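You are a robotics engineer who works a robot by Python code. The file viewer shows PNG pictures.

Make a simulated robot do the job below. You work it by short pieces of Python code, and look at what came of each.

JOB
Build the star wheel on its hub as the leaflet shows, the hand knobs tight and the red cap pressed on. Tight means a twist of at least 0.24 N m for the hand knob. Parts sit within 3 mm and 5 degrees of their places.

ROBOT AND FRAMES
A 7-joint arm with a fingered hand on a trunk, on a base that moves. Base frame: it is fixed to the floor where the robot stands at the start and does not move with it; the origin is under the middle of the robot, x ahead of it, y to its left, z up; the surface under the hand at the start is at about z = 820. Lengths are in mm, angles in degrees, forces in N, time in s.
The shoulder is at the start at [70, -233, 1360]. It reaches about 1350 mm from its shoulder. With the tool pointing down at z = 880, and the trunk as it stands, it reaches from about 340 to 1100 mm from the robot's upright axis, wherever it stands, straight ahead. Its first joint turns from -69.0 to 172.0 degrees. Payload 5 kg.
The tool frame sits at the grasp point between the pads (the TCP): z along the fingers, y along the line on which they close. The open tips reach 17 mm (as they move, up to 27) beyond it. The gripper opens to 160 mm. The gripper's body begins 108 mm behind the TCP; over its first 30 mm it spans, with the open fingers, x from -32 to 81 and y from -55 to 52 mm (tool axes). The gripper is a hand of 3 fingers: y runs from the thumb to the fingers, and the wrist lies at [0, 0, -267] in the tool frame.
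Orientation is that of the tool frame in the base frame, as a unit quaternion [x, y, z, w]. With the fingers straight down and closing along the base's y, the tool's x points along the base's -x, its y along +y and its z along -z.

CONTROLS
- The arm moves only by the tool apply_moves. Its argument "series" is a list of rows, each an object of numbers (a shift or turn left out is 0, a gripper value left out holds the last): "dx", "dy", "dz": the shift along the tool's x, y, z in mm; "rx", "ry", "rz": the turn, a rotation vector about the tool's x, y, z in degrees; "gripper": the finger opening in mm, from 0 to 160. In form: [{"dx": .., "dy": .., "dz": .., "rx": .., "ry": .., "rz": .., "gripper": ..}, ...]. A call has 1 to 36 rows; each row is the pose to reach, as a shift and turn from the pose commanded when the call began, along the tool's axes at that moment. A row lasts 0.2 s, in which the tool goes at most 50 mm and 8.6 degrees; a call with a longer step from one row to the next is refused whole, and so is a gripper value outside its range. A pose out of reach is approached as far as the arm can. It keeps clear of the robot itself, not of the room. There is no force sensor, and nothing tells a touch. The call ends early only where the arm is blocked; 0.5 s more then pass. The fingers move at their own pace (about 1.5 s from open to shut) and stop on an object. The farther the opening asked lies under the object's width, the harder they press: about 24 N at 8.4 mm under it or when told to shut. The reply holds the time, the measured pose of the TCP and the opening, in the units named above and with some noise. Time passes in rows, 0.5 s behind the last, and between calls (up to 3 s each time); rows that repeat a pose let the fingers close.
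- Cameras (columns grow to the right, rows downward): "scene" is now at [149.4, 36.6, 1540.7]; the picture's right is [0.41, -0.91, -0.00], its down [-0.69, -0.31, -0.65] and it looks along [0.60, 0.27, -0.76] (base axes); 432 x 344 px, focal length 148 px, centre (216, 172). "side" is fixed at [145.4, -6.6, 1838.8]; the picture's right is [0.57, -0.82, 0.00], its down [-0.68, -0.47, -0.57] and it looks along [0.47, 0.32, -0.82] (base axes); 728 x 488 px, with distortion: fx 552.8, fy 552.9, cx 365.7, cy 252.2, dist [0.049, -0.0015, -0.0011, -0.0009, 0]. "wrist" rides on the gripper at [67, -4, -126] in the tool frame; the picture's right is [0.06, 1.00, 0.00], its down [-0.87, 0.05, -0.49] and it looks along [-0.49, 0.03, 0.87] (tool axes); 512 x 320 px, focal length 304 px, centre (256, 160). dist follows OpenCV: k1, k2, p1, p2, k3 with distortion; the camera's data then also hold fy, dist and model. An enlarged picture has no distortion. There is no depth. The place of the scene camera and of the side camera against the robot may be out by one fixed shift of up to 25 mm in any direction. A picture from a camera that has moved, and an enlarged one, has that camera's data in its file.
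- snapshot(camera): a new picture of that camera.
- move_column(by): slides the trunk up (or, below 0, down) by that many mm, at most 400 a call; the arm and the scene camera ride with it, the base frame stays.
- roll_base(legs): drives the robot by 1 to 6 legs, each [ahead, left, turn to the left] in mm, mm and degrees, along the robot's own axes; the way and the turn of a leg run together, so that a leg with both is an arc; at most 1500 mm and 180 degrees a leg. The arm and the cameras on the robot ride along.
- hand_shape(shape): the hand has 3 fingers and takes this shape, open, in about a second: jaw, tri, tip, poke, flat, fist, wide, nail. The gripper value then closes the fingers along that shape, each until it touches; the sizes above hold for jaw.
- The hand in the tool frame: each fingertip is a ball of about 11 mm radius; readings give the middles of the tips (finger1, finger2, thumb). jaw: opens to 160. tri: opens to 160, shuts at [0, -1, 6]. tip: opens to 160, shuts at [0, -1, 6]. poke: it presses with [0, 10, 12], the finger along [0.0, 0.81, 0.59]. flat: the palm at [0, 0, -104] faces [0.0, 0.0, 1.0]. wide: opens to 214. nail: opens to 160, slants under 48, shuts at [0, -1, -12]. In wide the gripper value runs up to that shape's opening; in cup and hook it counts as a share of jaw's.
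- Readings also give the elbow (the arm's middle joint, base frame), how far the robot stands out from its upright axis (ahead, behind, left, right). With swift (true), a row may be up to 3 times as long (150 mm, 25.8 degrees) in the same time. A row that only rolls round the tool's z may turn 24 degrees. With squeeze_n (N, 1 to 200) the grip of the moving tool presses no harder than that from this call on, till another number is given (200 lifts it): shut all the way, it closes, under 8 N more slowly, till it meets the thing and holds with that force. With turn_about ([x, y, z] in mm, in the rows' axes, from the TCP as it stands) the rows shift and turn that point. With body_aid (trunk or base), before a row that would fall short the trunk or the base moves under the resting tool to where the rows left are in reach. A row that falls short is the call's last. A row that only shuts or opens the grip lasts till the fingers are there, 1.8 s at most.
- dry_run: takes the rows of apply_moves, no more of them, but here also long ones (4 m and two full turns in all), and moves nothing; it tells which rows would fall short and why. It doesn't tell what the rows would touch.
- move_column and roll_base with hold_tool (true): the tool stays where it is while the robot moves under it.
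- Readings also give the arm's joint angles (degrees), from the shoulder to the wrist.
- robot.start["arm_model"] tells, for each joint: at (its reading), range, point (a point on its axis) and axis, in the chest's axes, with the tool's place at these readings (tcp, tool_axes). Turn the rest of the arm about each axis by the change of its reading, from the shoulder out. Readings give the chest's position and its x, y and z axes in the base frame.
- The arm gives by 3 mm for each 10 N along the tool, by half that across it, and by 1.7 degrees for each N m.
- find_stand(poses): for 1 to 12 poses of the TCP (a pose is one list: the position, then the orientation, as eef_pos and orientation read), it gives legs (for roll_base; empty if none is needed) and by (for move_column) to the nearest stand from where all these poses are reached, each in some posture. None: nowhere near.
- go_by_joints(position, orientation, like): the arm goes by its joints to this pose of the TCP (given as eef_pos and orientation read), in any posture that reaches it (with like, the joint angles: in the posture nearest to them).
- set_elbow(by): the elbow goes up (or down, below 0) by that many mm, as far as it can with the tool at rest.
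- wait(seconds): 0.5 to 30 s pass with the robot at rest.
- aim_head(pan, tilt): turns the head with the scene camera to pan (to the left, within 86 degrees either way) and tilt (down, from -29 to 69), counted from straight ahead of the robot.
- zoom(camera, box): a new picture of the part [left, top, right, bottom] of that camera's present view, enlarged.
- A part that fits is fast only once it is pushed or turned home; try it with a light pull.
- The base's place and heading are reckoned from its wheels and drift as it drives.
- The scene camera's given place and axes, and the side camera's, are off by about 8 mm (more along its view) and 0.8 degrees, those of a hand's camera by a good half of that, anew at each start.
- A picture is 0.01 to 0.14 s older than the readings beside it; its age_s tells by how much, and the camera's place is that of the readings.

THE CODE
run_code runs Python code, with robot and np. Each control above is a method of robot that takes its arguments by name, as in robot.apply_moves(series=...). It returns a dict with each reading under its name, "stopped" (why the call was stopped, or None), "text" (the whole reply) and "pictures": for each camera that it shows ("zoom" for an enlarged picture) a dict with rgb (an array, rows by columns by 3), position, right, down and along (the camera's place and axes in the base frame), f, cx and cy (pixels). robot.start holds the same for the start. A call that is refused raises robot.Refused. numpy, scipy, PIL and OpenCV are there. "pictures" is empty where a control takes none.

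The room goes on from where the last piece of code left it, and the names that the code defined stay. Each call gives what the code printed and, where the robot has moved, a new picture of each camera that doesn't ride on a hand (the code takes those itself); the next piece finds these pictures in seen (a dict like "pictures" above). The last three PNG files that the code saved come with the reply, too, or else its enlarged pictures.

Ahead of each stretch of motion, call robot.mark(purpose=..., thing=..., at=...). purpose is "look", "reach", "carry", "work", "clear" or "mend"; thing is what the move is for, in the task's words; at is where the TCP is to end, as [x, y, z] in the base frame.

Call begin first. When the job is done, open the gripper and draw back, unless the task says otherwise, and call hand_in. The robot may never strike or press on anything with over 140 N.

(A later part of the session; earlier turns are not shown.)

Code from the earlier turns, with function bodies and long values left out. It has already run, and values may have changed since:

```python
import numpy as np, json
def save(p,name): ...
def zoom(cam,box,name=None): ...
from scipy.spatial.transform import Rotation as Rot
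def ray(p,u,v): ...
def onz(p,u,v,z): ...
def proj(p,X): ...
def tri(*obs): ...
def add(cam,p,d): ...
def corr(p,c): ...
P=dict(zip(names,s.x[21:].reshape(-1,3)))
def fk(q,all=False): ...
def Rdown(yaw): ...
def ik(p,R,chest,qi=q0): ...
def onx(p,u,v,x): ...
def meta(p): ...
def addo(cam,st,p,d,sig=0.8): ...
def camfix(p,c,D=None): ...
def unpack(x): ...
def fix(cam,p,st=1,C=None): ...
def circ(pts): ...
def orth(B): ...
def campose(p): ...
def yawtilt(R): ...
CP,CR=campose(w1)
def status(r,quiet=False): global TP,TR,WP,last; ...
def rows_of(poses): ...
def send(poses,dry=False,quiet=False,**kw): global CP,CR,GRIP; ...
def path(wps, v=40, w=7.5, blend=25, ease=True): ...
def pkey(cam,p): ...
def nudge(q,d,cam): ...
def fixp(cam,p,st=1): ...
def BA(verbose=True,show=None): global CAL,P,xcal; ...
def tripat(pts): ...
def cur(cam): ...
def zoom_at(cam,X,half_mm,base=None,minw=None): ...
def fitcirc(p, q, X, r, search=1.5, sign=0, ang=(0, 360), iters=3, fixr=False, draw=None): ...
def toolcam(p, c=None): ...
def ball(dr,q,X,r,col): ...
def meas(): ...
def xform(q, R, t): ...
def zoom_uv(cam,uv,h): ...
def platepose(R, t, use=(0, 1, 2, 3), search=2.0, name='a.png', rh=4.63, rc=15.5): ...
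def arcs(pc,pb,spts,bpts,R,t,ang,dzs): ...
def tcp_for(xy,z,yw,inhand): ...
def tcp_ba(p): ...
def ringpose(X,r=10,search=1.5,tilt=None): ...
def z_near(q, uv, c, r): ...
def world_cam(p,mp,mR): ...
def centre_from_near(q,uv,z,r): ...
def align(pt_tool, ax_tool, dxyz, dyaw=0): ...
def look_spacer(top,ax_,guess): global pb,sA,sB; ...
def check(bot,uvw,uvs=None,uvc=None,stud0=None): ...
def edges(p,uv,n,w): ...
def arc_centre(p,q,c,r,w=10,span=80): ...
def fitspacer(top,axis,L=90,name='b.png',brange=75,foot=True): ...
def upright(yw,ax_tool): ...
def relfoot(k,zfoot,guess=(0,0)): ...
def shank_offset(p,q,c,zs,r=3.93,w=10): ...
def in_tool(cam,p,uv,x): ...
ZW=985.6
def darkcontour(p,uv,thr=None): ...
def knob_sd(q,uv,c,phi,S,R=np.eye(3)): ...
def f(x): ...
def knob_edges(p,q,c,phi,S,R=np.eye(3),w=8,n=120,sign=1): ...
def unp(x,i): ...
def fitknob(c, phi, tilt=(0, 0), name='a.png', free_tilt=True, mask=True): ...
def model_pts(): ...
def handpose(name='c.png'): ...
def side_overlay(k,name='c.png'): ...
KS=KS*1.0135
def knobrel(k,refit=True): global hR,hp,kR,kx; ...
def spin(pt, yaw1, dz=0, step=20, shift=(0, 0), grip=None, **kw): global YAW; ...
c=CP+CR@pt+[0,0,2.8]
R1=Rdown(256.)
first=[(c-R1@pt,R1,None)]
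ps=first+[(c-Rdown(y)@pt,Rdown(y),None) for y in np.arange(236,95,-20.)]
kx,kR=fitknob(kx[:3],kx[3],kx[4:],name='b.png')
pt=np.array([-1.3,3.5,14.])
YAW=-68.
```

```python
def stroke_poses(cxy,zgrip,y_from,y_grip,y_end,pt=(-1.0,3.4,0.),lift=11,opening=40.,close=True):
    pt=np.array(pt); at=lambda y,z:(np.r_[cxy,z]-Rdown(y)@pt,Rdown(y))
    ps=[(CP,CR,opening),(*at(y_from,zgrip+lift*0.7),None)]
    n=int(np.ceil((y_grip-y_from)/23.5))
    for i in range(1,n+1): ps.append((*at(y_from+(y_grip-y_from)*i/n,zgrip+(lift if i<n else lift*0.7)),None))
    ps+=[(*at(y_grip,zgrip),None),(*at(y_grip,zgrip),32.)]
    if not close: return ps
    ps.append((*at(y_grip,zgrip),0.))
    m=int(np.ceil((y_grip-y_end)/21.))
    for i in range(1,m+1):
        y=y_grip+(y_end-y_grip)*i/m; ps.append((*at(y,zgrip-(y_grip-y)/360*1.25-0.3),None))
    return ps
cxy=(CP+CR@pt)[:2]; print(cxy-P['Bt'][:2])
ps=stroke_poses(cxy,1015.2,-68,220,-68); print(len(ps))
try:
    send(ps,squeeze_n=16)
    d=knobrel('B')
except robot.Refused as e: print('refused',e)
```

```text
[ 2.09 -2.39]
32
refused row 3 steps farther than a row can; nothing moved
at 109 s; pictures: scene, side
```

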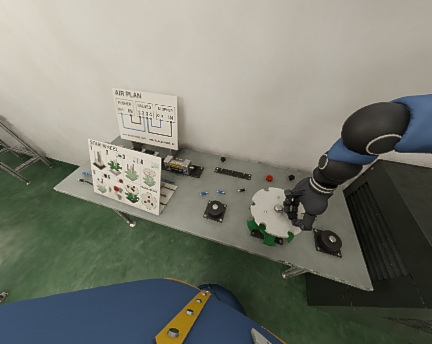

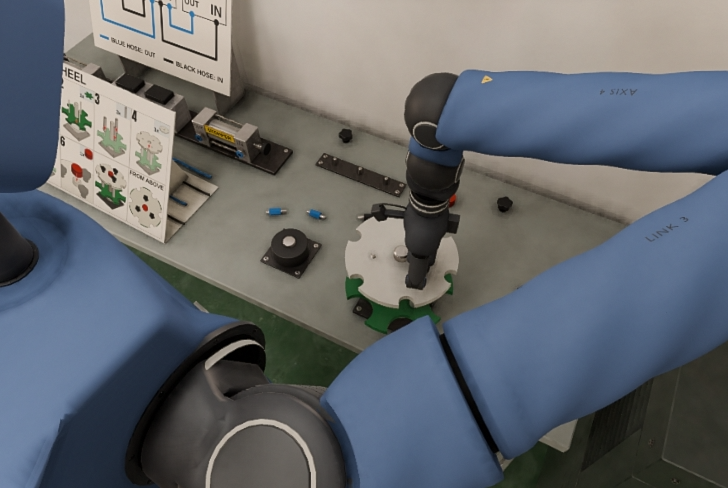

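```python
def rows_of(poses):
    out=[];prev=np.zeros(3)
    for p,R,g in poses:
        d=CR.T@(p-CP); rv=np.degrees(Rot.from_matrix(CR.T@R).as_rotvec()); n=np.linalg.norm(rv)
        if n>1e-6:
            alt=rv/n*(n-360)
            if np.linalg.norm(alt-prev)<np.linalg.norm(rv-prev): rv=alt
        prev=rv
        row=dict(dx=float(d[0]),dy=float(d[1]),dz=float(d[2]),rx=float(rv[0]),ry=float(rv[1]),rz=float(rv[2]))
        if g is not None: row['gripper']=float(g)
        out.append(row)
    return out
def stroke_poses(cxy,zgrip,y_from,y_grip,y_end,pt=(-1.0,3.4,0.),lift=12,opening=40.):
    pt=np.array(pt); at=lambda y,z:(np.r_[cxy,z]-Rdown(y)@pt,Rdown(y))
    ps=[(CP,CR,opening),(*at(y_from+8,zgrip+lift),None)]
    n=int(np.ceil((y_grip-y_from-16)/23.5))
    for i in range(1,n+1): ps.append((*at(y_from+8+(y_grip-y_from-16)*i/n,zgrip+lift),None))
    ps+=[(*at(y_grip,zgrip+3),None),(*at(y_grip,zgrip),None),(*at(y_grip,zgrip),32.),(*at(y_grip,zgrip),0.)]
    m=int(np.ceil((y_grip-y_end)/21.))
    for i in range(1,m+1):
        y=y_grip+(y_end-y_grip)*i/m; ps.append((*at(y,zgrip-(y_grip-y)/360*1.25-0.3),None))
    return ps
ps=stroke_poses(cxy,1015.2,-68,220,-68); print(len(ps),[round(r['rz']) for r in rows_of(ps)])
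try:
    send(ps,squeeze_n=16)
    d=knobrel('B')
except robot.Refused as e: print('refused',e)
```

```text
32 [0, -8, -31, -53, -76, -99, -121, -144, -167, -189, -212, -235, -257, -280, -288, -288, -288, -288, -267, -247, -226, -206, -185, -165, -144, -123, -103, -82, -62, -41, -21, 0]
t 117.4 stopped None | cmd [ 644.05  205.23 1013.9 ] -68.0 | cam-tcp [ 640.89  208.49 1015.26] -68.19 [ 0.08 -0.3 ] | eef [641.1, 206.6, 1015.8] -68.14 | w 27.5
   err [-3.16  3.26  1.36] [ 0.08 -0.3  -0.19] q [113.5, 34.4, -115.2, 139.2, -68.4, 3.8, 169.2] tips [[14.3, 22.2, 5.9], [-15.4, 23.3, 5.7], [-0.4, -22.6, 2.4]]
knob top [-1.18  3.33 -0.06] lobe -93.9 tilt [-0.49  1.17] foot [-0.62  3.56 27.43] res 0.074 180
hand fix [ 1.17  0.05 -0.1  -0.14  0.03 -0.01] res 0.3 inliers 99 133
foot minus stud top [ 0.28  0.33 -6.97] foot over plate 3.41 knob tilt [-0.17 -1.22]
at 117 s; pictures: scene, side, 565_zoom.png, 566_zoom.png, 567_zoom.png
```

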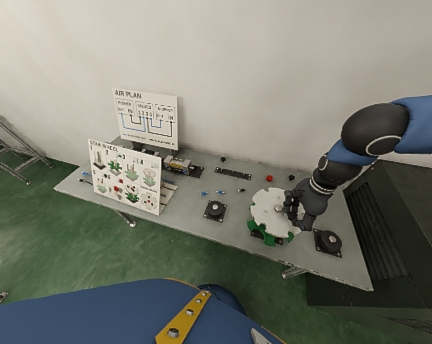

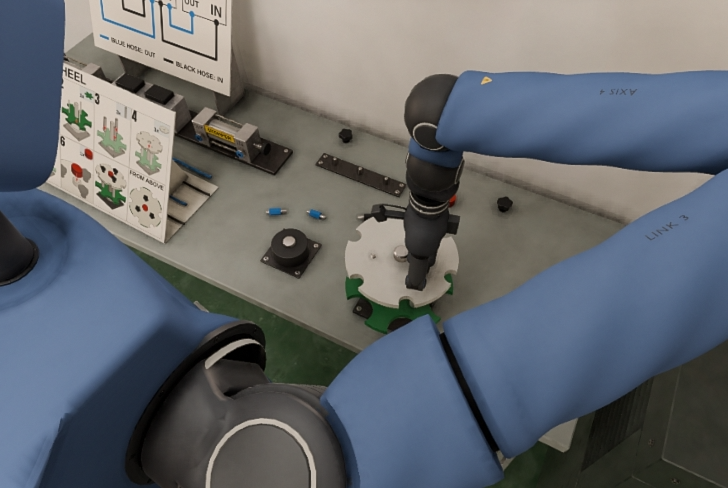

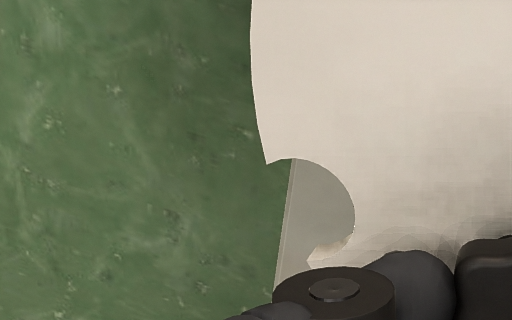

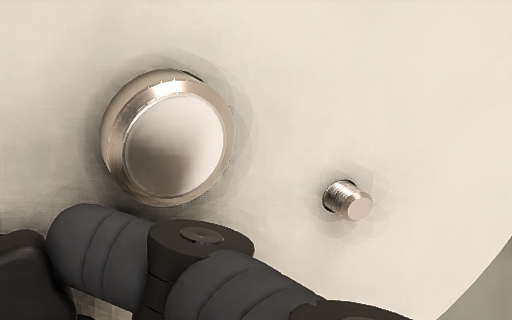

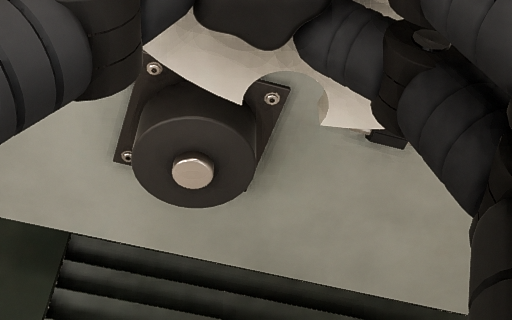

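```python
def twist():
    y=yawtilt(meas()[1])[0]-yawtilt(CR)[0]; y2=yawtilt(hR)[0]-yawtilt(CR)[0]; print('wrist lag deg',round((y+180)%360-180,2),round((y2+180)%360-180,2),'lobe in hand',round(np.degrees(kx[3]),1))
send(stroke_poses(cxy,1014.4,-68,220,-68),squeeze_n=16)
d=knobrel('B'); twist(); save(WP,'a.png')
```

```text
t 126.3 stopped None | cmd [ 644.05  205.23 1013.1 ] -68.0 | cam-tcp [ 642.13  206.64 1015.5 ] -68.33 [-0.18 -0.21] | eef [641.1, 206.0, 1015.4] -68.24 | w 27.6
   err [-1.92  1.41  2.4 ] [-0.18 -0.21 -0.34] q [113.4, 34.4, -114.9, 139.3, -68.7, 4.0, 169.5] tips [[15.1, 22.6, 5.9], [-15.1, 24.3, 6.0], [-0.2, -21.9, 2.2]]
knob top [-1.09  3.85 -0.19] lobe -94.0 tilt [-0.69  1.34] foot [-0.45  4.18 27.3 ] res 0.07 180
hand fix [ 0.03  0.97 -1.16 -0.07 -0.01  0.06] res 0.22 inliers 108 131
foot minus stud top [ 0.27  0.34 -7.99] foot over plate 2.39 knob tilt [-0.31 -1.31]
wrist lag deg -0.29 -0.23 lobe in hand -94.0
at 126 s; pictures: scene, side, a.png
```

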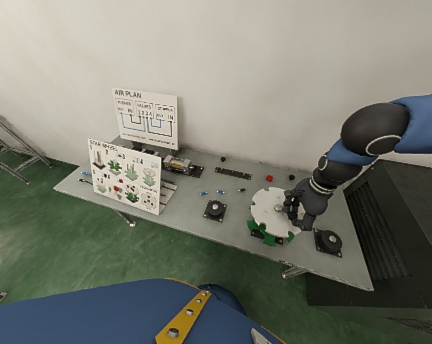

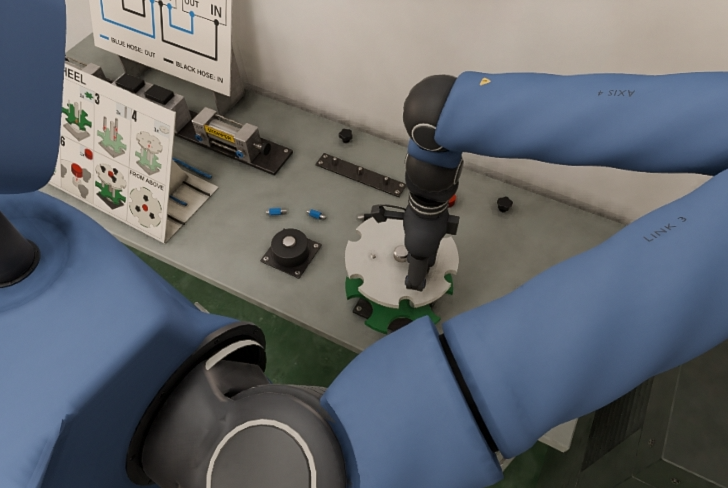

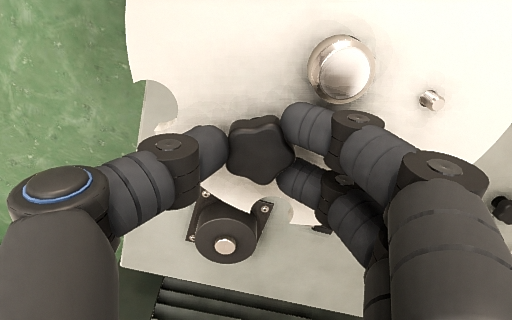

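```python
send(stroke_poses(cxy,1013.6,-68,220,-68),squeeze_n=16)
d=knobrel('B'); twist(); save(WP,'a.png')
```

```text
t 135.8 stopped None | cmd [ 644.05  205.23 1012.3 ] -68.0 | cam-tcp [ 641.36  206.15 1013.69] -68.55 [ 0.23 -0.28] | eef [642.1, 206.0, 1013.9] -68.49 | w 24.7
   err [-2.69  0.92  1.39] [ 0.24 -0.28 -0.55] q [112.7, 34.7, -114.6, 139.2, -68.9, 3.5, 169.5] tips [[15.1, 22.6, 5.9], [-15.5, 23.1, 5.2], [-0.2, -22.9, 4.4]]
knob top [-0.92  3.42 -0.42] lobe -94.3 tilt [-0.49  1.06] foot [-0.41  3.66 27.08] res 0.064 180
hand fix [ 0.39  1.21 -0.76 -0.09  0.05  0.07] res 0.31 inliers 103 133
foot minus stud top [ 0.26  0.3  -9.01] foot over plate 1.37 knob tilt [-0.27 -1.26]
wrist lag deg -0.52 -0.45 lobe in hand -94.3
at 136 s; pictures: scene, side, a.png
```

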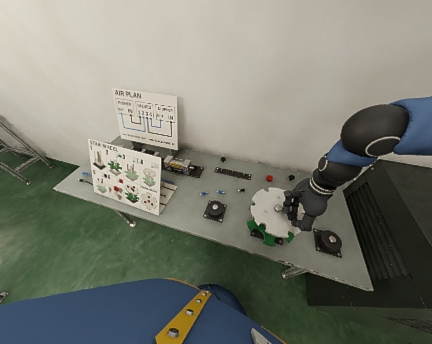

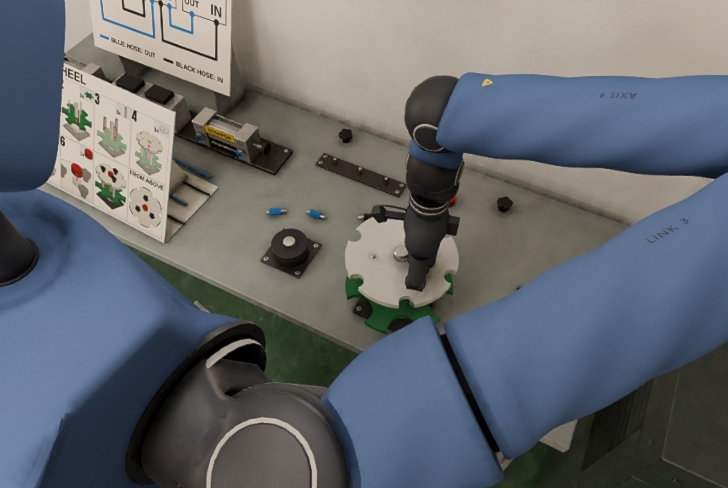

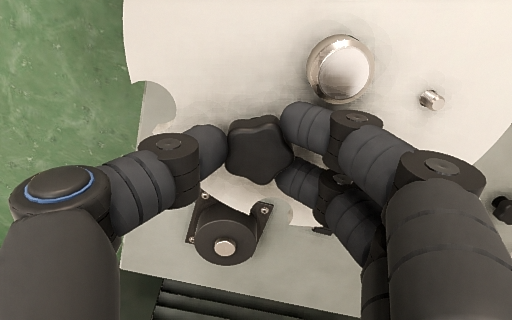

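```python
send(stroke_poses(cxy,1012.9,-68,220,50),squeeze_n=16); YAW=50.
d=knobrel('B'); twist(); save(WP,'a.png')
```

```text
t 143.9 stopped None | cmd [ 649.54  202.62 1012.01] 50.0 | cam-tcp [ 648.28  205.28 1013.71] 49.67 [0.43 0.13] | eef [647.0, 204.1, 1013.6] 49.65 | w 26.3
   err [-1.26  2.66  1.7 ] [ 0.43  0.13 -0.33] q [113.3, 35.0, -115.6, 138.5, -68.0, 4.0, 50.1] tips [[15.0, 22.2, 6.2], [-15.5, 23.1, 5.2], [-0.2, -22.9, 4.4]]
knob top [-1.4   3.45  0.9 ] lobe -94.8 tilt [-0.1  -1.27] foot [-2.01  3.5  28.39] res 0.113 179
hand fix [-0.16  0.39 -0.7   0.01 -0.09 -0.07] res 0.22 inliers 224 258
foot minus stud top [  0.57   1.1  -10.39] foot over plate -0.01 knob tilt [-0.68 -1.47]
wrist lag deg -0.34 -0.41 lobe in hand -94.8
at 144 s; pictures: scene, side, a.png
```

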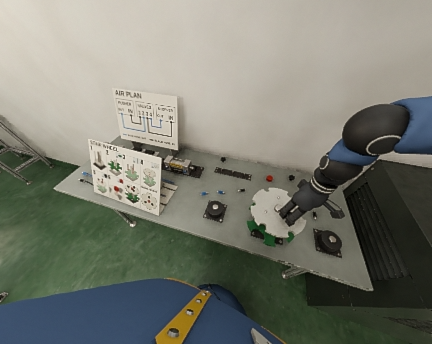

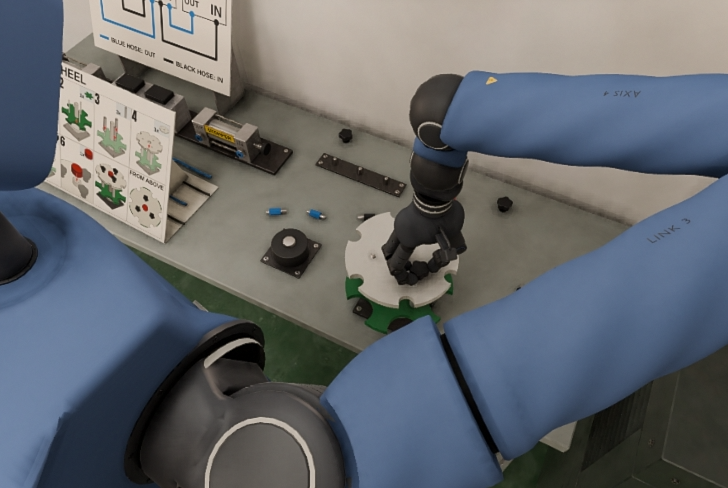

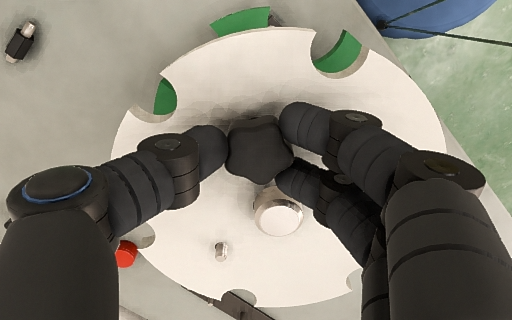

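```python
pt=np.array([-1.0,3.4,0.])
send(spin(pt,-10,dz=-0.2,step=20)); YAW=-10.
d=knobrel('B'); twist(); side_overlay('B')
```

```text
t 145.2 stopped None | cmd [ 646.    202.4  1011.81] -10.0 | cam-tcp [ 642.7   205.63 1013.95] -10.38 [-0.02  0.13] | eef [643.7, 204.4, 1013.8] -10.33 | w 26.3
   err [-3.3   3.23  2.14] [-0.02  0.13 -0.38] q [113.0, 34.7, -114.9, 138.8, -68.9, 4.0, 110.9] tips [[15.0, 22.2, 6.2], [-15.5, 23.1, 5.2], [-0.2, -22.9, 4.4]]
knob top [-1.3   3.22  0.67] lobe -95.2 tilt [-0.09  0.76] foot [-0.94  3.26 28.16] res 0.071 180
hand fix [ 1.12 -0.04 -0.83 -0.1   0.07 -0.08] res 0.22 inliers 121 130
foot minus stud top [  0.26  -0.   -10.11] foot over plate 0.27 knob tilt [ 0.92 -0.13]
wrist lag deg -0.35 -0.43 lobe in hand -95.2
at 145 s; pictures: scene, side, c.png
```

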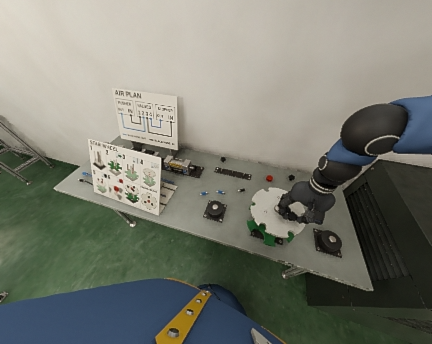

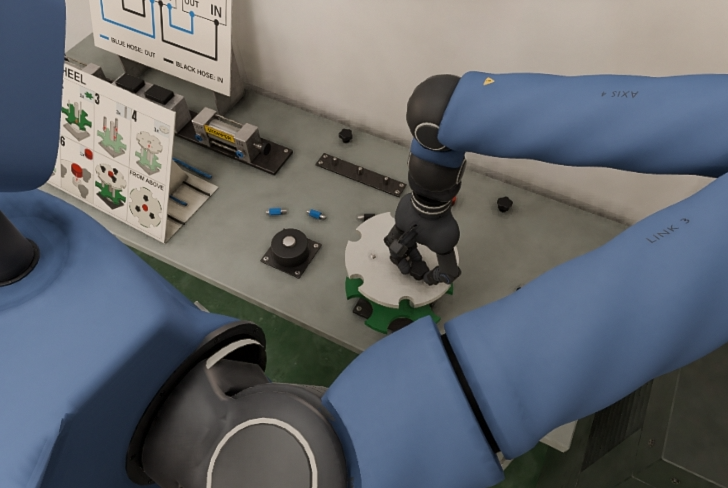

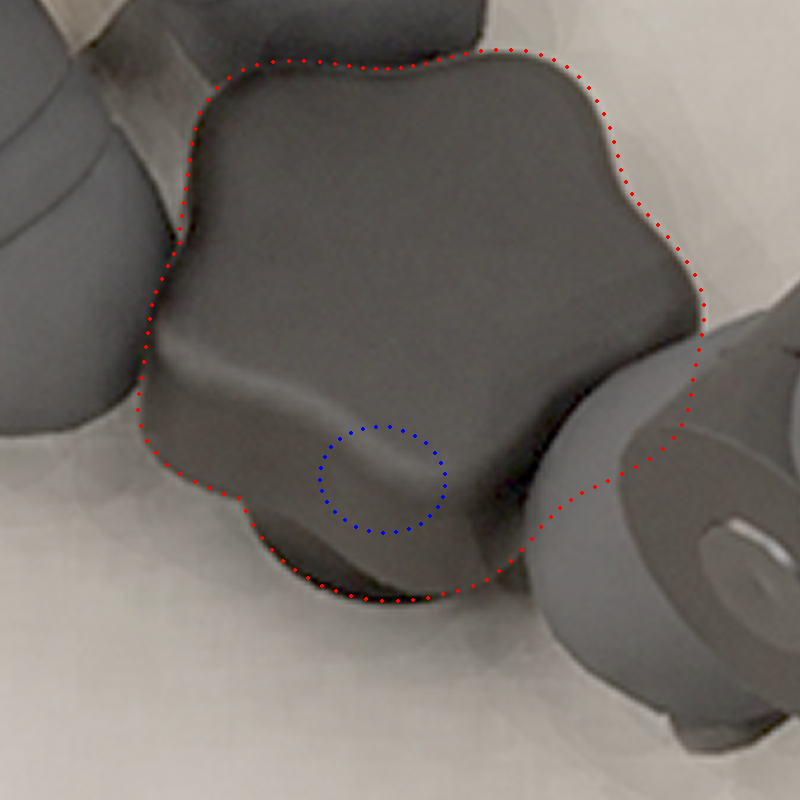

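```python
send(spin(pt,-68,dz=-0.2,step=20)); YAW=-68.
d=knobrel('B'); twist(); save(WP,'a.png')
```

```text
t 146.2 stopped None | cmd [ 644.05  205.23 1011.61] -68.0 | cam-tcp [ 642.18  207.61 1012.13] -67.89 [-0.02 -0.02] | eef [643.8, 206.2, 1012.5] -67.98 | w 26.7
   err [-1.87  2.38  0.52] [-0.02 -0.02  0.11] q [112.6, 34.5, -114.4, 139.0, -69.2, 3.8, 168.8] tips [[15.0, 22.2, 6.2], [-15.5, 23.1, 5.2], [-0.2, -22.9, 4.4]]
knob top [-1.15  2.73  0.52] lobe -94.0 tilt [-0.85  1.46] foot [-0.45  3.14 28.01] res 0.071 180
hand fix [-0.32  0.84  0.77 -0.19  0.    0.05] res 0.28 inliers 105 131
foot minus stud top [ 0.27  0.4  -9.91] foot over plate 0.47 knob tilt [-0.29 -1.44]
wrist lag deg 0.06 0.12 lobe in hand -94.0
at 146 s; pictures: scene, side, a.png
```

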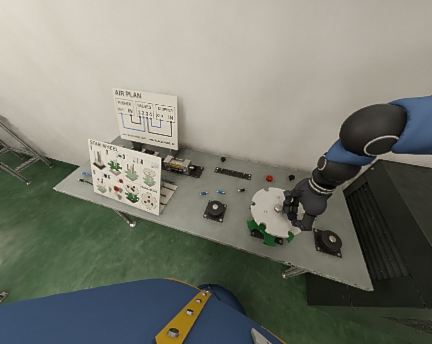

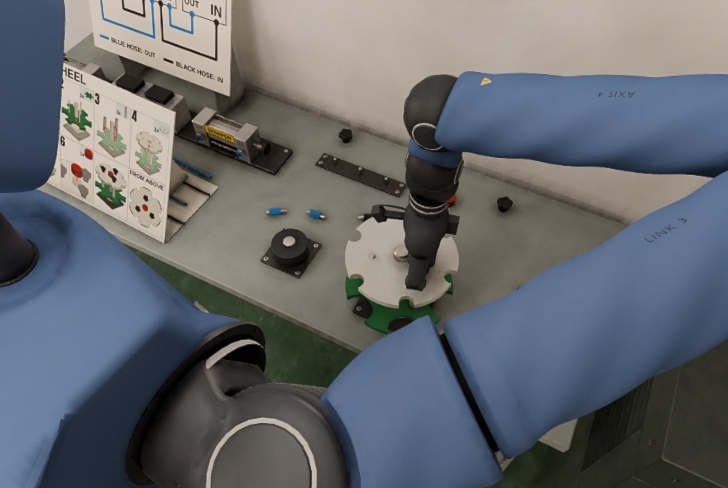

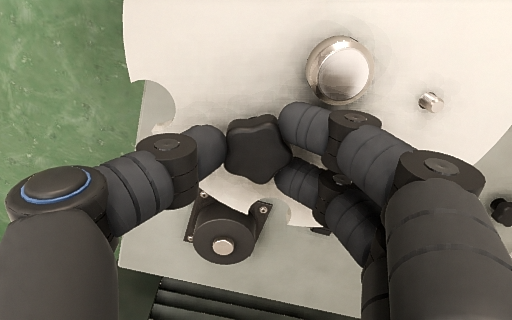

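```python
ps=stroke_poses(cxy,1011.9,-68,76,52)
send(ps,squeeze_n=16); YAW=52.
d=knobrel('B'); twist(); save(WP,'a.png')
```

```text
t 151.1 stopped None | cmd [ 649.64  202.69 1011.52] 52.0 | cam-tcp [ 646.38  203.9  1013.46] 51.9 [-0.03  0.17] | eef [645.6, 203.8, 1013.1] 51.85 | w 27.5
   err [-3.26  1.2   1.94] [-0.03  0.17 -0.1 ] q [113.6, 34.7, -115.7, 138.5, -68.2, 4.3, 48.0] tips [[15.5, 21.6, 5.4], [-15.4, 23.8, 6.3], [-0.2, -22.9, 4.4]]
knob top [-2.92  3.83  0.88] lobe -85.6 tilt [ 1.12 -0.97] foot [-3.38  3.29 28.38] res 0.091 180
hand fix [ 0.79  0.19 -0.35 -0.14  0.02  0.  ] res 0.24 inliers 220 258
foot minus stud top [  0.67   0.72 -10.43] foot over plate -0.05 knob tilt [-1.28  0.01]
wrist lag deg -0.12 -0.12 lobe in hand -85.6
at 151 s; pictures: scene, side, a.png
```

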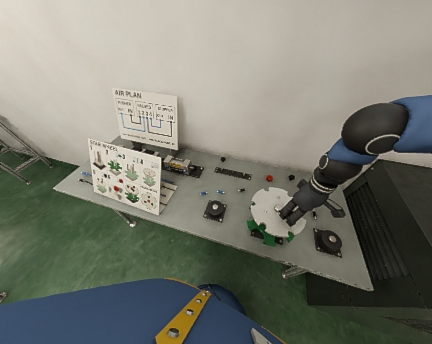

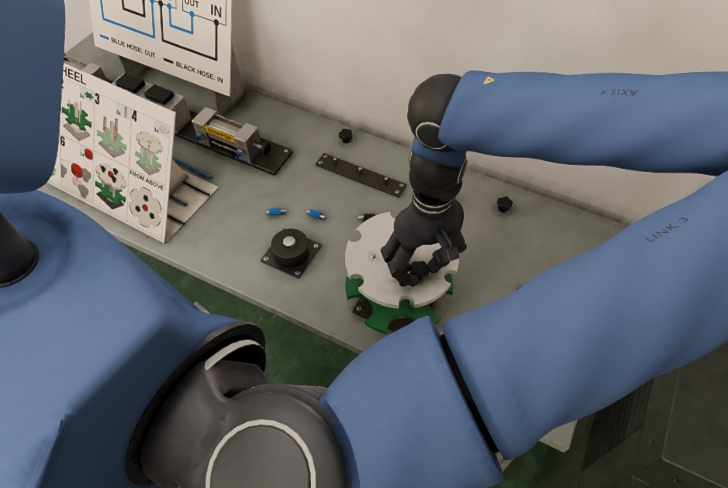

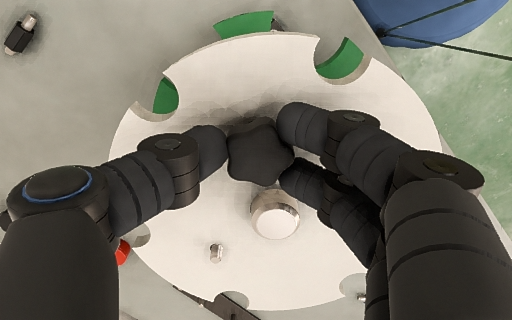

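```python
def twist():
    y=yawtilt(meas()[1])[0]-yawtilt(CR)[0]; y2=yawtilt(hR)[0]-yawtilt(CR)[0]; a=(hR@kR)@np.array([np.cos(kx[3]),np.sin(kx[3]),0])
    print('wrist lag deg',round((y+180)%360-180,2),round((y2+180)%360-180,2),'lobe in hand',round(np.degrees(kx[3]),1),'lobe in world',round(np.degrees(np.arctan2(a[1],a[0]))%72,1))
twist()
send([(CP,CR,0.)]+spin(pt,36,dz=0,step=8),squeeze_n=40); YAW=36.
kx[3]+=np.radians(4); d=knobrel('B'); twist(); kx,kR=fitknob(kx[:3],kx[3],kx[4:],name='a.png')
```

```text
wrist lag deg -0.12 -0.12 lobe in hand -85.6 lobe in world 2.3
t 152.1 stopped None | cmd [ 648.77  202.24 1011.52] 36.0 | cam-tcp [ 646.6   203.9  1013.15] 36.26 [0.28 0.17] | eef [645.3, 203.7, 1013.9] 36.25 | w 26.8
   err [-2.17  1.66  1.63] [0.28 0.17 0.26] q [113.4, 34.9, -115.7, 138.5, -68.1, 4.1, 63.5] tips [[14.9, 20.8, 4.8], [-15.0, 24.6, 6.1], [-0.3, -22.4, 3.4]]
knob top [-3.01  4.14  1.08] lobe -85.9 tilt [ 2.99 -1.77] foot [-3.86  2.7  28.53] res 0.101 179
hand fix [-0.29  0.03 -0.96 -0.02 -0.06  0.04] res 0.25 inliers 185 224
foot minus stud top [  1.53   0.46 -10.93] foot over plate -0.55 knob tilt [-3.01  1.12]
wrist lag deg 0.26 0.3 lobe in hand -85.9 lobe in world 58.3
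knob top [-2.96  4.15  1.06] lobe -86.1 tilt [ 3.3  -1.92] foot [-3.88  2.57 28.5 ] res 0.114 180
at 152 s; pictures: scene, side, a.png
```

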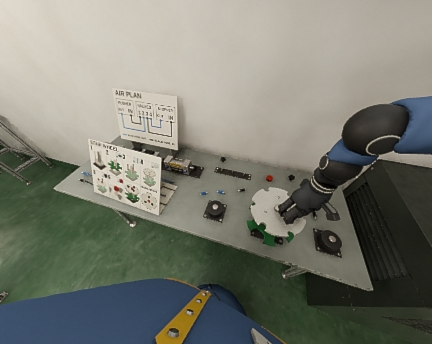

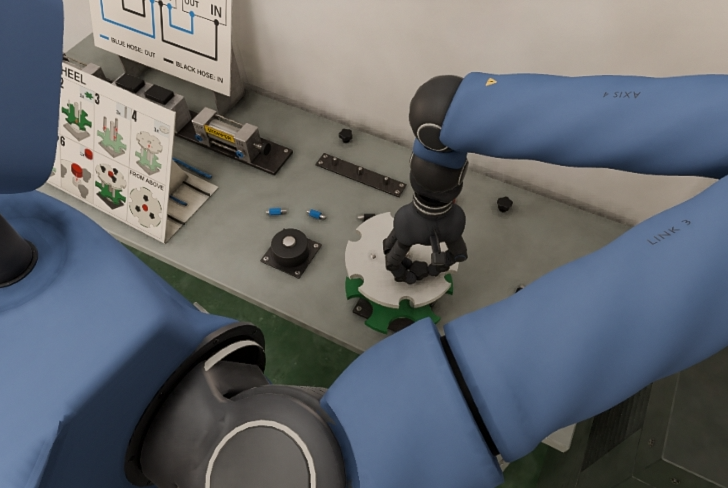

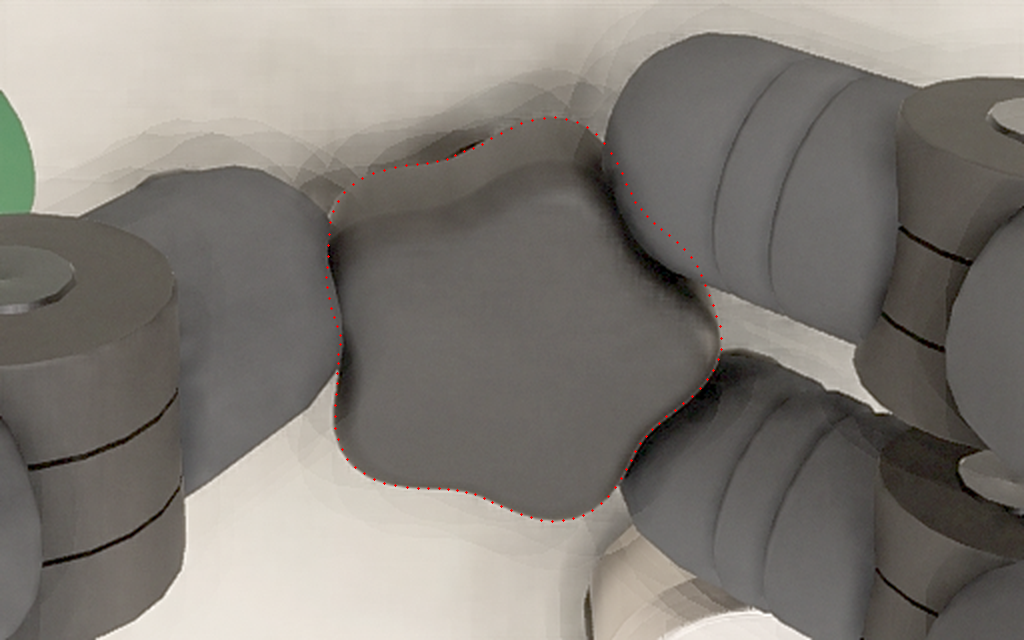

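```python
send(spin(pt,22,dz=0,step=7)); YAW=22.
kx[4:]=0; d=knobrel('B'); twist(); kx,kR=fitknob(kx[:3],kx[3],kx[4:],name='a.png')
```

```text
t 152.8 stopped None | cmd [ 647.92  202.05 1011.52] 22.0 | cam-tcp [ 645.02  204.55 1013.15] 22.32 [0.18 0.33] | eef [643.9, 202.3, 1013.0] 22.48 | w 26.5
   err [-2.9   2.51  1.63] [0.18 0.32 0.32] q [113.7, 34.9, -115.6, 138.6, -68.1, 4.5, 77.6] tips [[14.9, 20.8, 4.8], [-14.4, 25.0, 6.1], [-0.3, -22.4, 3.4]]
knob top [-2.98  4.26  1.26] lobe -85.3 tilt [ 3.02 -2.  ] foot [-3.94  2.81 28.71] res 0.112 179
hand fix [ 0.24  0.42 -0.12 -0.14  0.04 -0.12] res 0.22 inliers 189 214
foot minus stud top [  1.55   0.02 -10.75] foot over plate -0.37 knob tilt [-2.59  2.  ]
wrist lag deg 0.4 0.28 lobe in hand -85.3 lobe in world 44.9
knob top [-2.94  4.36  1.33] lobe -85.7 tilt [ 3.76 -2.44] foot [-4.11  2.56 28.75] res 0.111 177
at 153 s; pictures: scene, side, a.png
```

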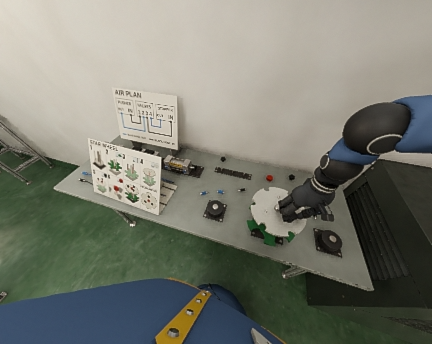

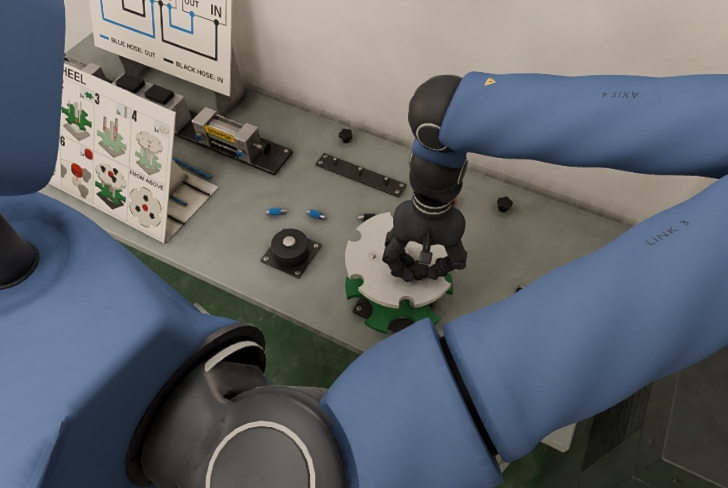

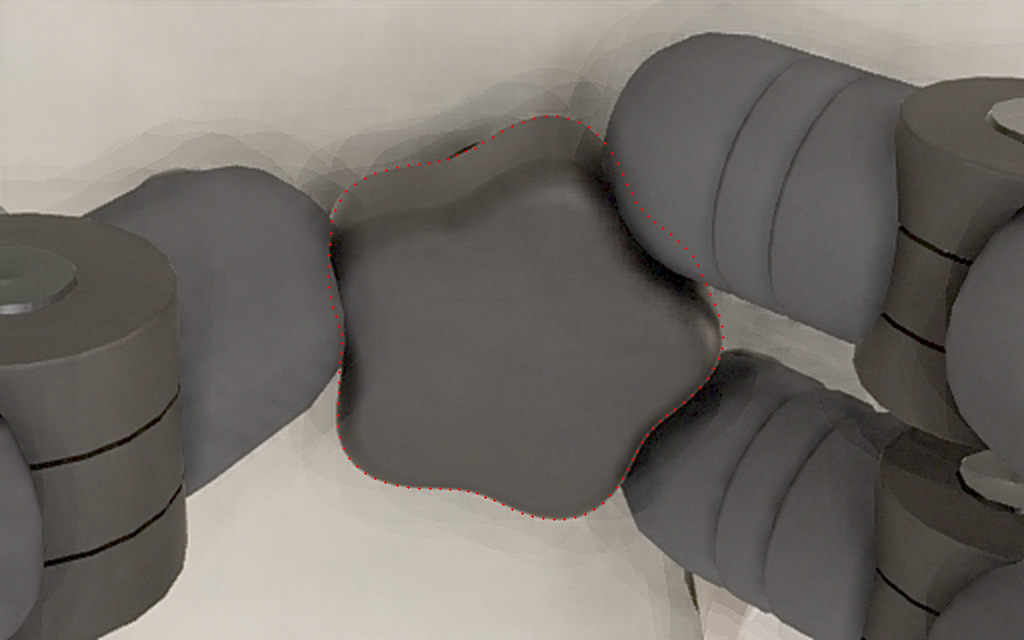

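```python
send(spin(pt,2,dz=0,step=7)); YAW=2.
kx[4:]=0; d=knobrel('B'); twist(); kx,kR=fitknob(kx[:3],kx[3],kx[4:],name='a.png')
```

```text
t 153.8 stopped None | cmd [ 646.7   202.14 1011.52] 2.0 | cam-tcp [ 642.74  202.35 1012.44] 2.38 [0.21 0.16] | eef [642.9, 203.7, 1013.7] 2.52 | w 26.0
   err [-3.96  0.21  0.93] [0.21 0.16 0.38] q [113.1, 35.0, -115.4, 138.8, -68.3, 3.8, 97.7] tips [[14.9, 20.8, 4.8], [-14.4, 25.0, 6.1], [-0.3, -22.4, 3.4]]
knob top [-3.06  4.27  0.99] lobe -83.8 tilt [ 2.71 -0.31] foot [-3.21  2.97 28.46] res 0.087 176
hand fix [ 0.45  1.31 -0.1  -0.04  0.06 -0.03] res 0.15 inliers 141 146
foot minus stud top [  0.76  -0.4  -10.47] foot over plate -0.09 knob tilt [-0.23  2.52]
wrist lag deg 0.45 0.42 lobe in hand -83.8 lobe in world 26.6
knob top [-2.97  4.26  0.88] lobe -83.8 tilt [ 2.74 -0.53] foot [-3.22  2.94 28.34] res 0.076 175
at 154 s; pictures: scene, side, a.png
```

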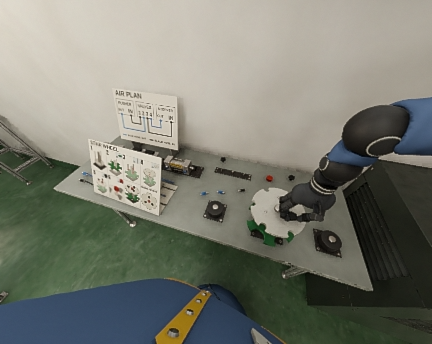

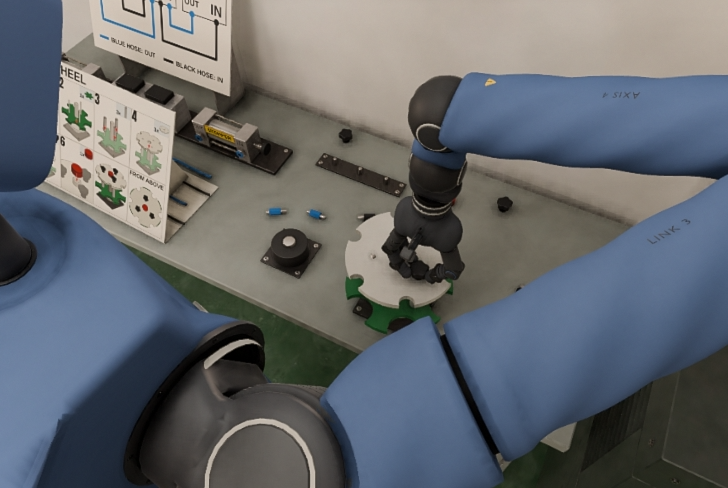

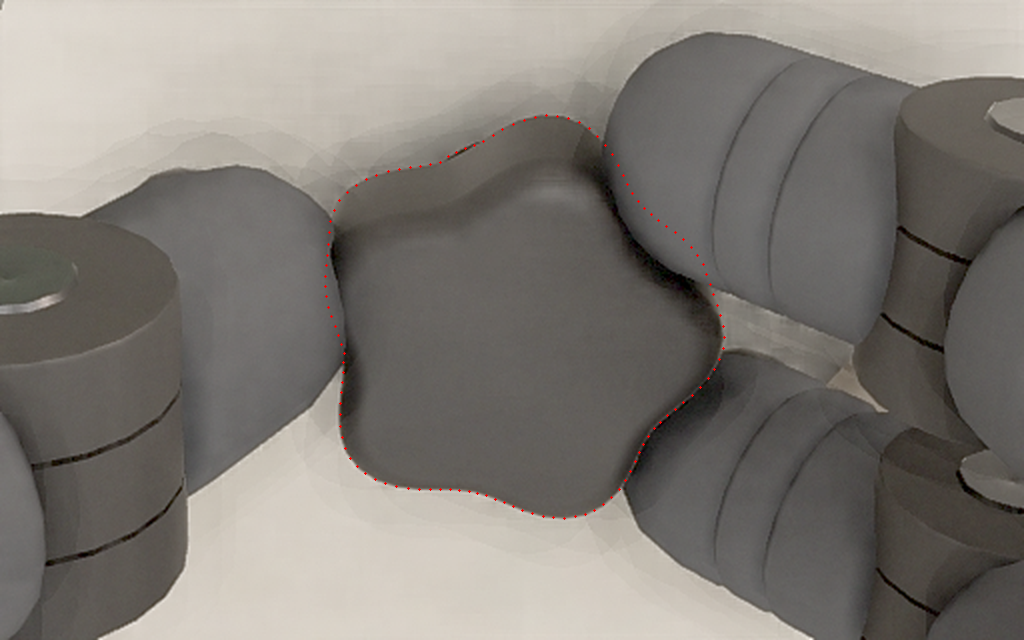

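```python
y0=yawtilt(hR)[0]; m0=yawtilt(meas()[1])[0]
robot.mark(purpose='clear',thing='hand knob',at=[647,202,1040])
send([(CP,CR,40.)])
kx[4:]=0; d=knobrel('B'); twist(); print('spring',y0-yawtilt(hR)[0],m0-yawtilt(meas()[1])[0],'N m',(y0-yawtilt(hR)[0])/1.7); save(WP,'a.png')
```

```text
t 155.1 stopped None | cmd [ 646.7   202.14 1011.52] 2.0 | cam-tcp [ 644.28  203.92 1013.4 ] 1.95 [0.24 0.02] | eef [644.1, 203.6, 1012.6] 2.06 | w 39.9
   err [-2.42  1.77  1.88] [ 0.24  0.02 -0.05] q [113.2, 35.0, -115.4, 138.8, -68.3, 3.8, 98.1] tips [[15.5, 30.8, 7.1], [-14.8, 31.6, 6.5], [-0.3, -30.2, 5.8]]
knob top [-1.95  4.25  0.59] lobe -81.8 tilt [1.01 0.2 ] foot [-1.85  3.77 28.08] res 0.04 180
hand fix [ 0.08  0.29 -0.27 -0.15  0.06 -0.06] res 0.21 inliers 151 162
foot minus stud top [  0.44  -0.   -10.33] foot over plate 0.05 knob tilt [0.3  0.87]
wrist lag deg 0.01 -0.06 lobe in hand -81.8 lobe in world 28.2
spring 0.47364132081417654 0.44477383529022685 N m 0.27861254165539795
at 155 s; pictures: scene, side, a.png
```

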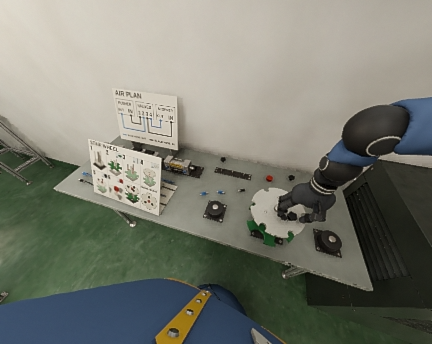

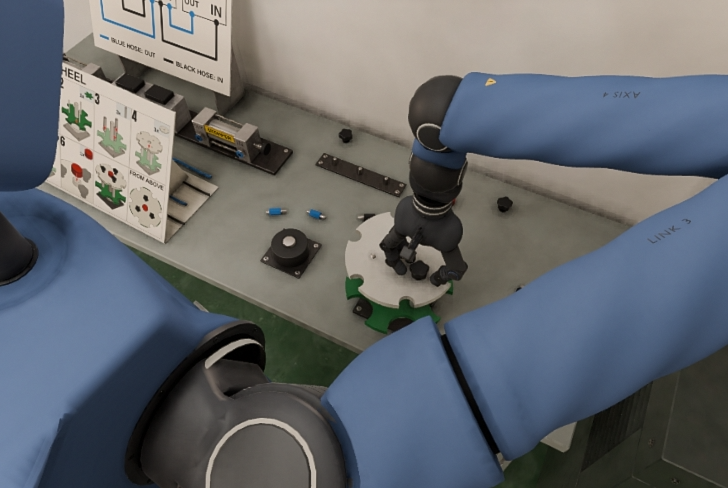

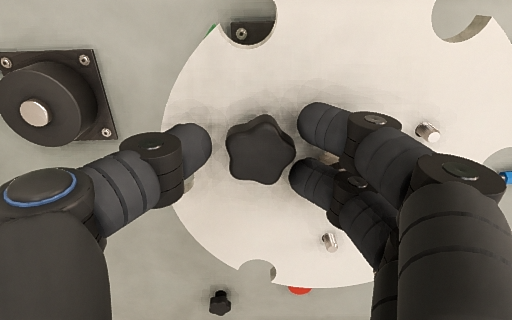

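```python
robot.mark(purpose='work',thing='hand knob',at=[644,204,1012])
pt=np.array([-1.3,3.8,0.])
ps=spin(pt,10,step=8); send(ps+[(ps[-1][0],ps[-1][1],32.),(ps[-1][0],ps[-1][1],0.)],squeeze_n=40,quiet=True); YAW=10.
send(spin(pt,-42,dz=-0.3,step=11)); YAW=-42.
kx[4:]=0; kx[3]=np.radians(-84); d=knobrel('B'); twist(); kx,kR=fitknob(kx[:3],kx[3],kx[4:],name='a.png')
```

```text
t 157.8 stopped None | cmd [ 644.35  204.03 1011.22] -42.0 | cam-tcp [ 640.84  206.46 1012.48] -41.32 [ 0.07 -0.14] | eef [638.5, 206.7, 1012.1] -41.33 | w 26.5
   err [-3.52  2.43  1.27] [ 0.07 -0.14  0.68] q [112.4, 34.8, -114.2, 139.2, -69.2, 3.6, 142.3] tips [[15.5, 17.3, 4.7], [-15.6, 24.6, 5.9], [-0.1, -20.7, 2.6]]
knob top [ 6.44  4.39 -3.04] lobe -79.5 tilt [ -4.03 -45.06] foot [-13.01   6.13  16.32] res 0.283 139
hand fix [ 0.15  1.5   0.45 -0.18 -0.04 -0.  ] res 0.28 inliers 111 125
foot minus stud top [ 7.61 -3.48  1.18] foot over plate 11.56 knob tilt [-32.92  24.1 ]
wrist lag deg 0.68 0.68 lobe in hand -79.5 lobe in world 57.6
knob top [ 7.3   4.65 -1.18] lobe -81.7 tilt [ -3.39 -59.67] foot [-16.42   6.    12.67] res 0.222 138
at 158 s; pictures: scene, side, a.png
```

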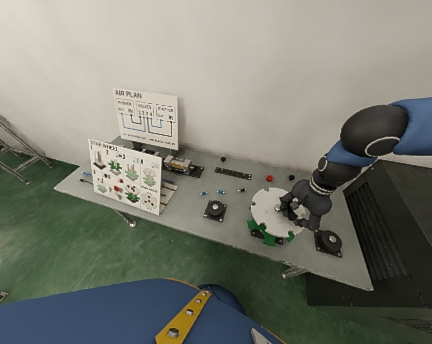

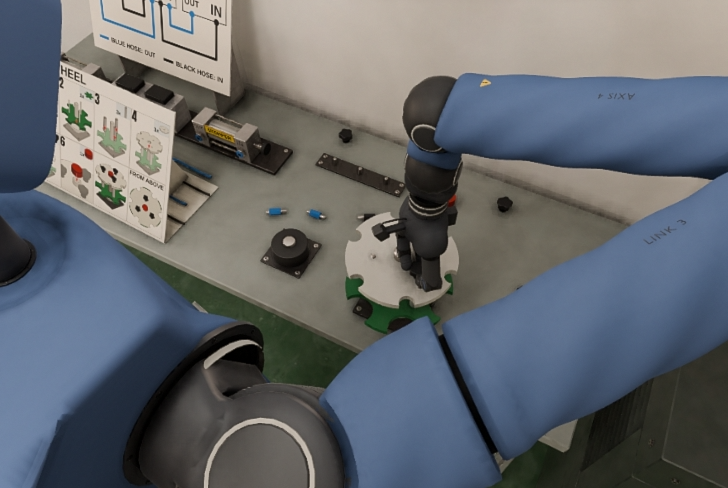

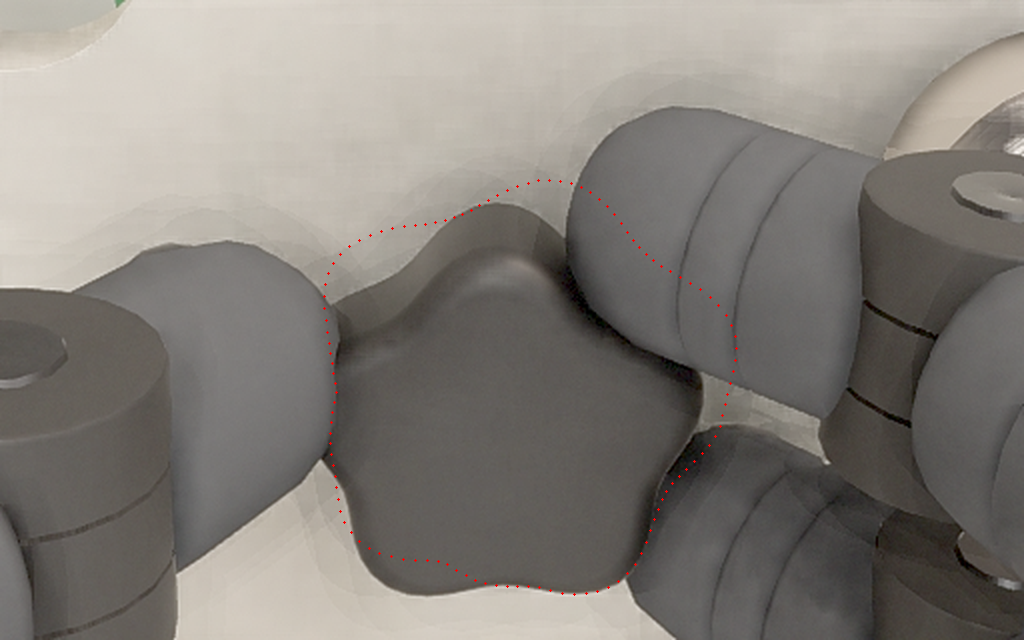

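```python
y0=yawtilt(hR)[0]; m0=yawtilt(meas()[1])[0]
robot.mark(purpose='clear',thing='hand knob',at=[644,204,1040])
send([(CP,CR,40.)])
def knob_on(k,gap=0.,name='a.png'):
    # knob standing on stud k: its place is known, find its turn
    global kx,kR,hp,hR
    hp,hR=handpose(name=None); c=hR.T@(np.r_[P[k+'t'][:2],ZW+gap+26.5]-hp)
    qb=toolcam(cur('wrist')); p=zoom_uv('wrist',proj(qb,c+[0,0,7])[0],56); q=toolcam(p); R=np.diag([1.,-1,-1])
    sc=[(np.minimum(knob_edges(p,q,c,ph,KS,R,w=3)[1],0.15).mean(),ph) for ph in np.radians(np.arange(-126,-54,2.))]
    kx,kR=fitknob(c,max(sc)[1],(0,0),name=name,free_tilt=False); t=hp+hR@kx[:3]; print('knob over plate',(t[2]-26.5-ZW).round(2),'off stud',t[:2]-P[k+'t'][:2]); twist()
knob_on('B'); print('spring',y0-yawtilt(hR)[0],m0-yawtilt(meas()[1])[0],'N m',(y0-yawtilt(hR)[0])/1.7)
```

```text
t 159.1 stopped None | cmd [ 644.35  204.03 1011.22] -42.0 | cam-tcp [ 641.83  203.45 1011.94] -41.98 [-0.03 -0.13] | eef [641.4, 204.0, 1011.9] -41.94 | w 40.2
   err [-2.52 -0.58  0.72] [-0.03 -0.13  0.02] q [112.5, 34.9, -114.3, 139.1, -69.4, 3.7, 142.7] tips [[15.4, 31.1, 6.6], [-14.9, 31.2, 5.9], [-0.5, -32.0, 5.2]]
hand fix [ 0.31  1.53  0.41 -0.13 -0.01 -0.11] res 0.26 inliers 111 127
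knob top [-1.12  4.65  0.49] lobe -66.0 tilt [ 0.01 -0.04] foot [-1.13  4.64 27.99] res 0.039 180
knob over plate -0.26 off stud [ 0.38 -0.01]
wrist lag deg 0.04 -0.08 lobe in hand -66.0 lobe in world 71.9
spring 0.7538395108408764 0.6391578004766743 N m 0.44343500637698613
at 159 s; pictures: scene, side, a.png
```

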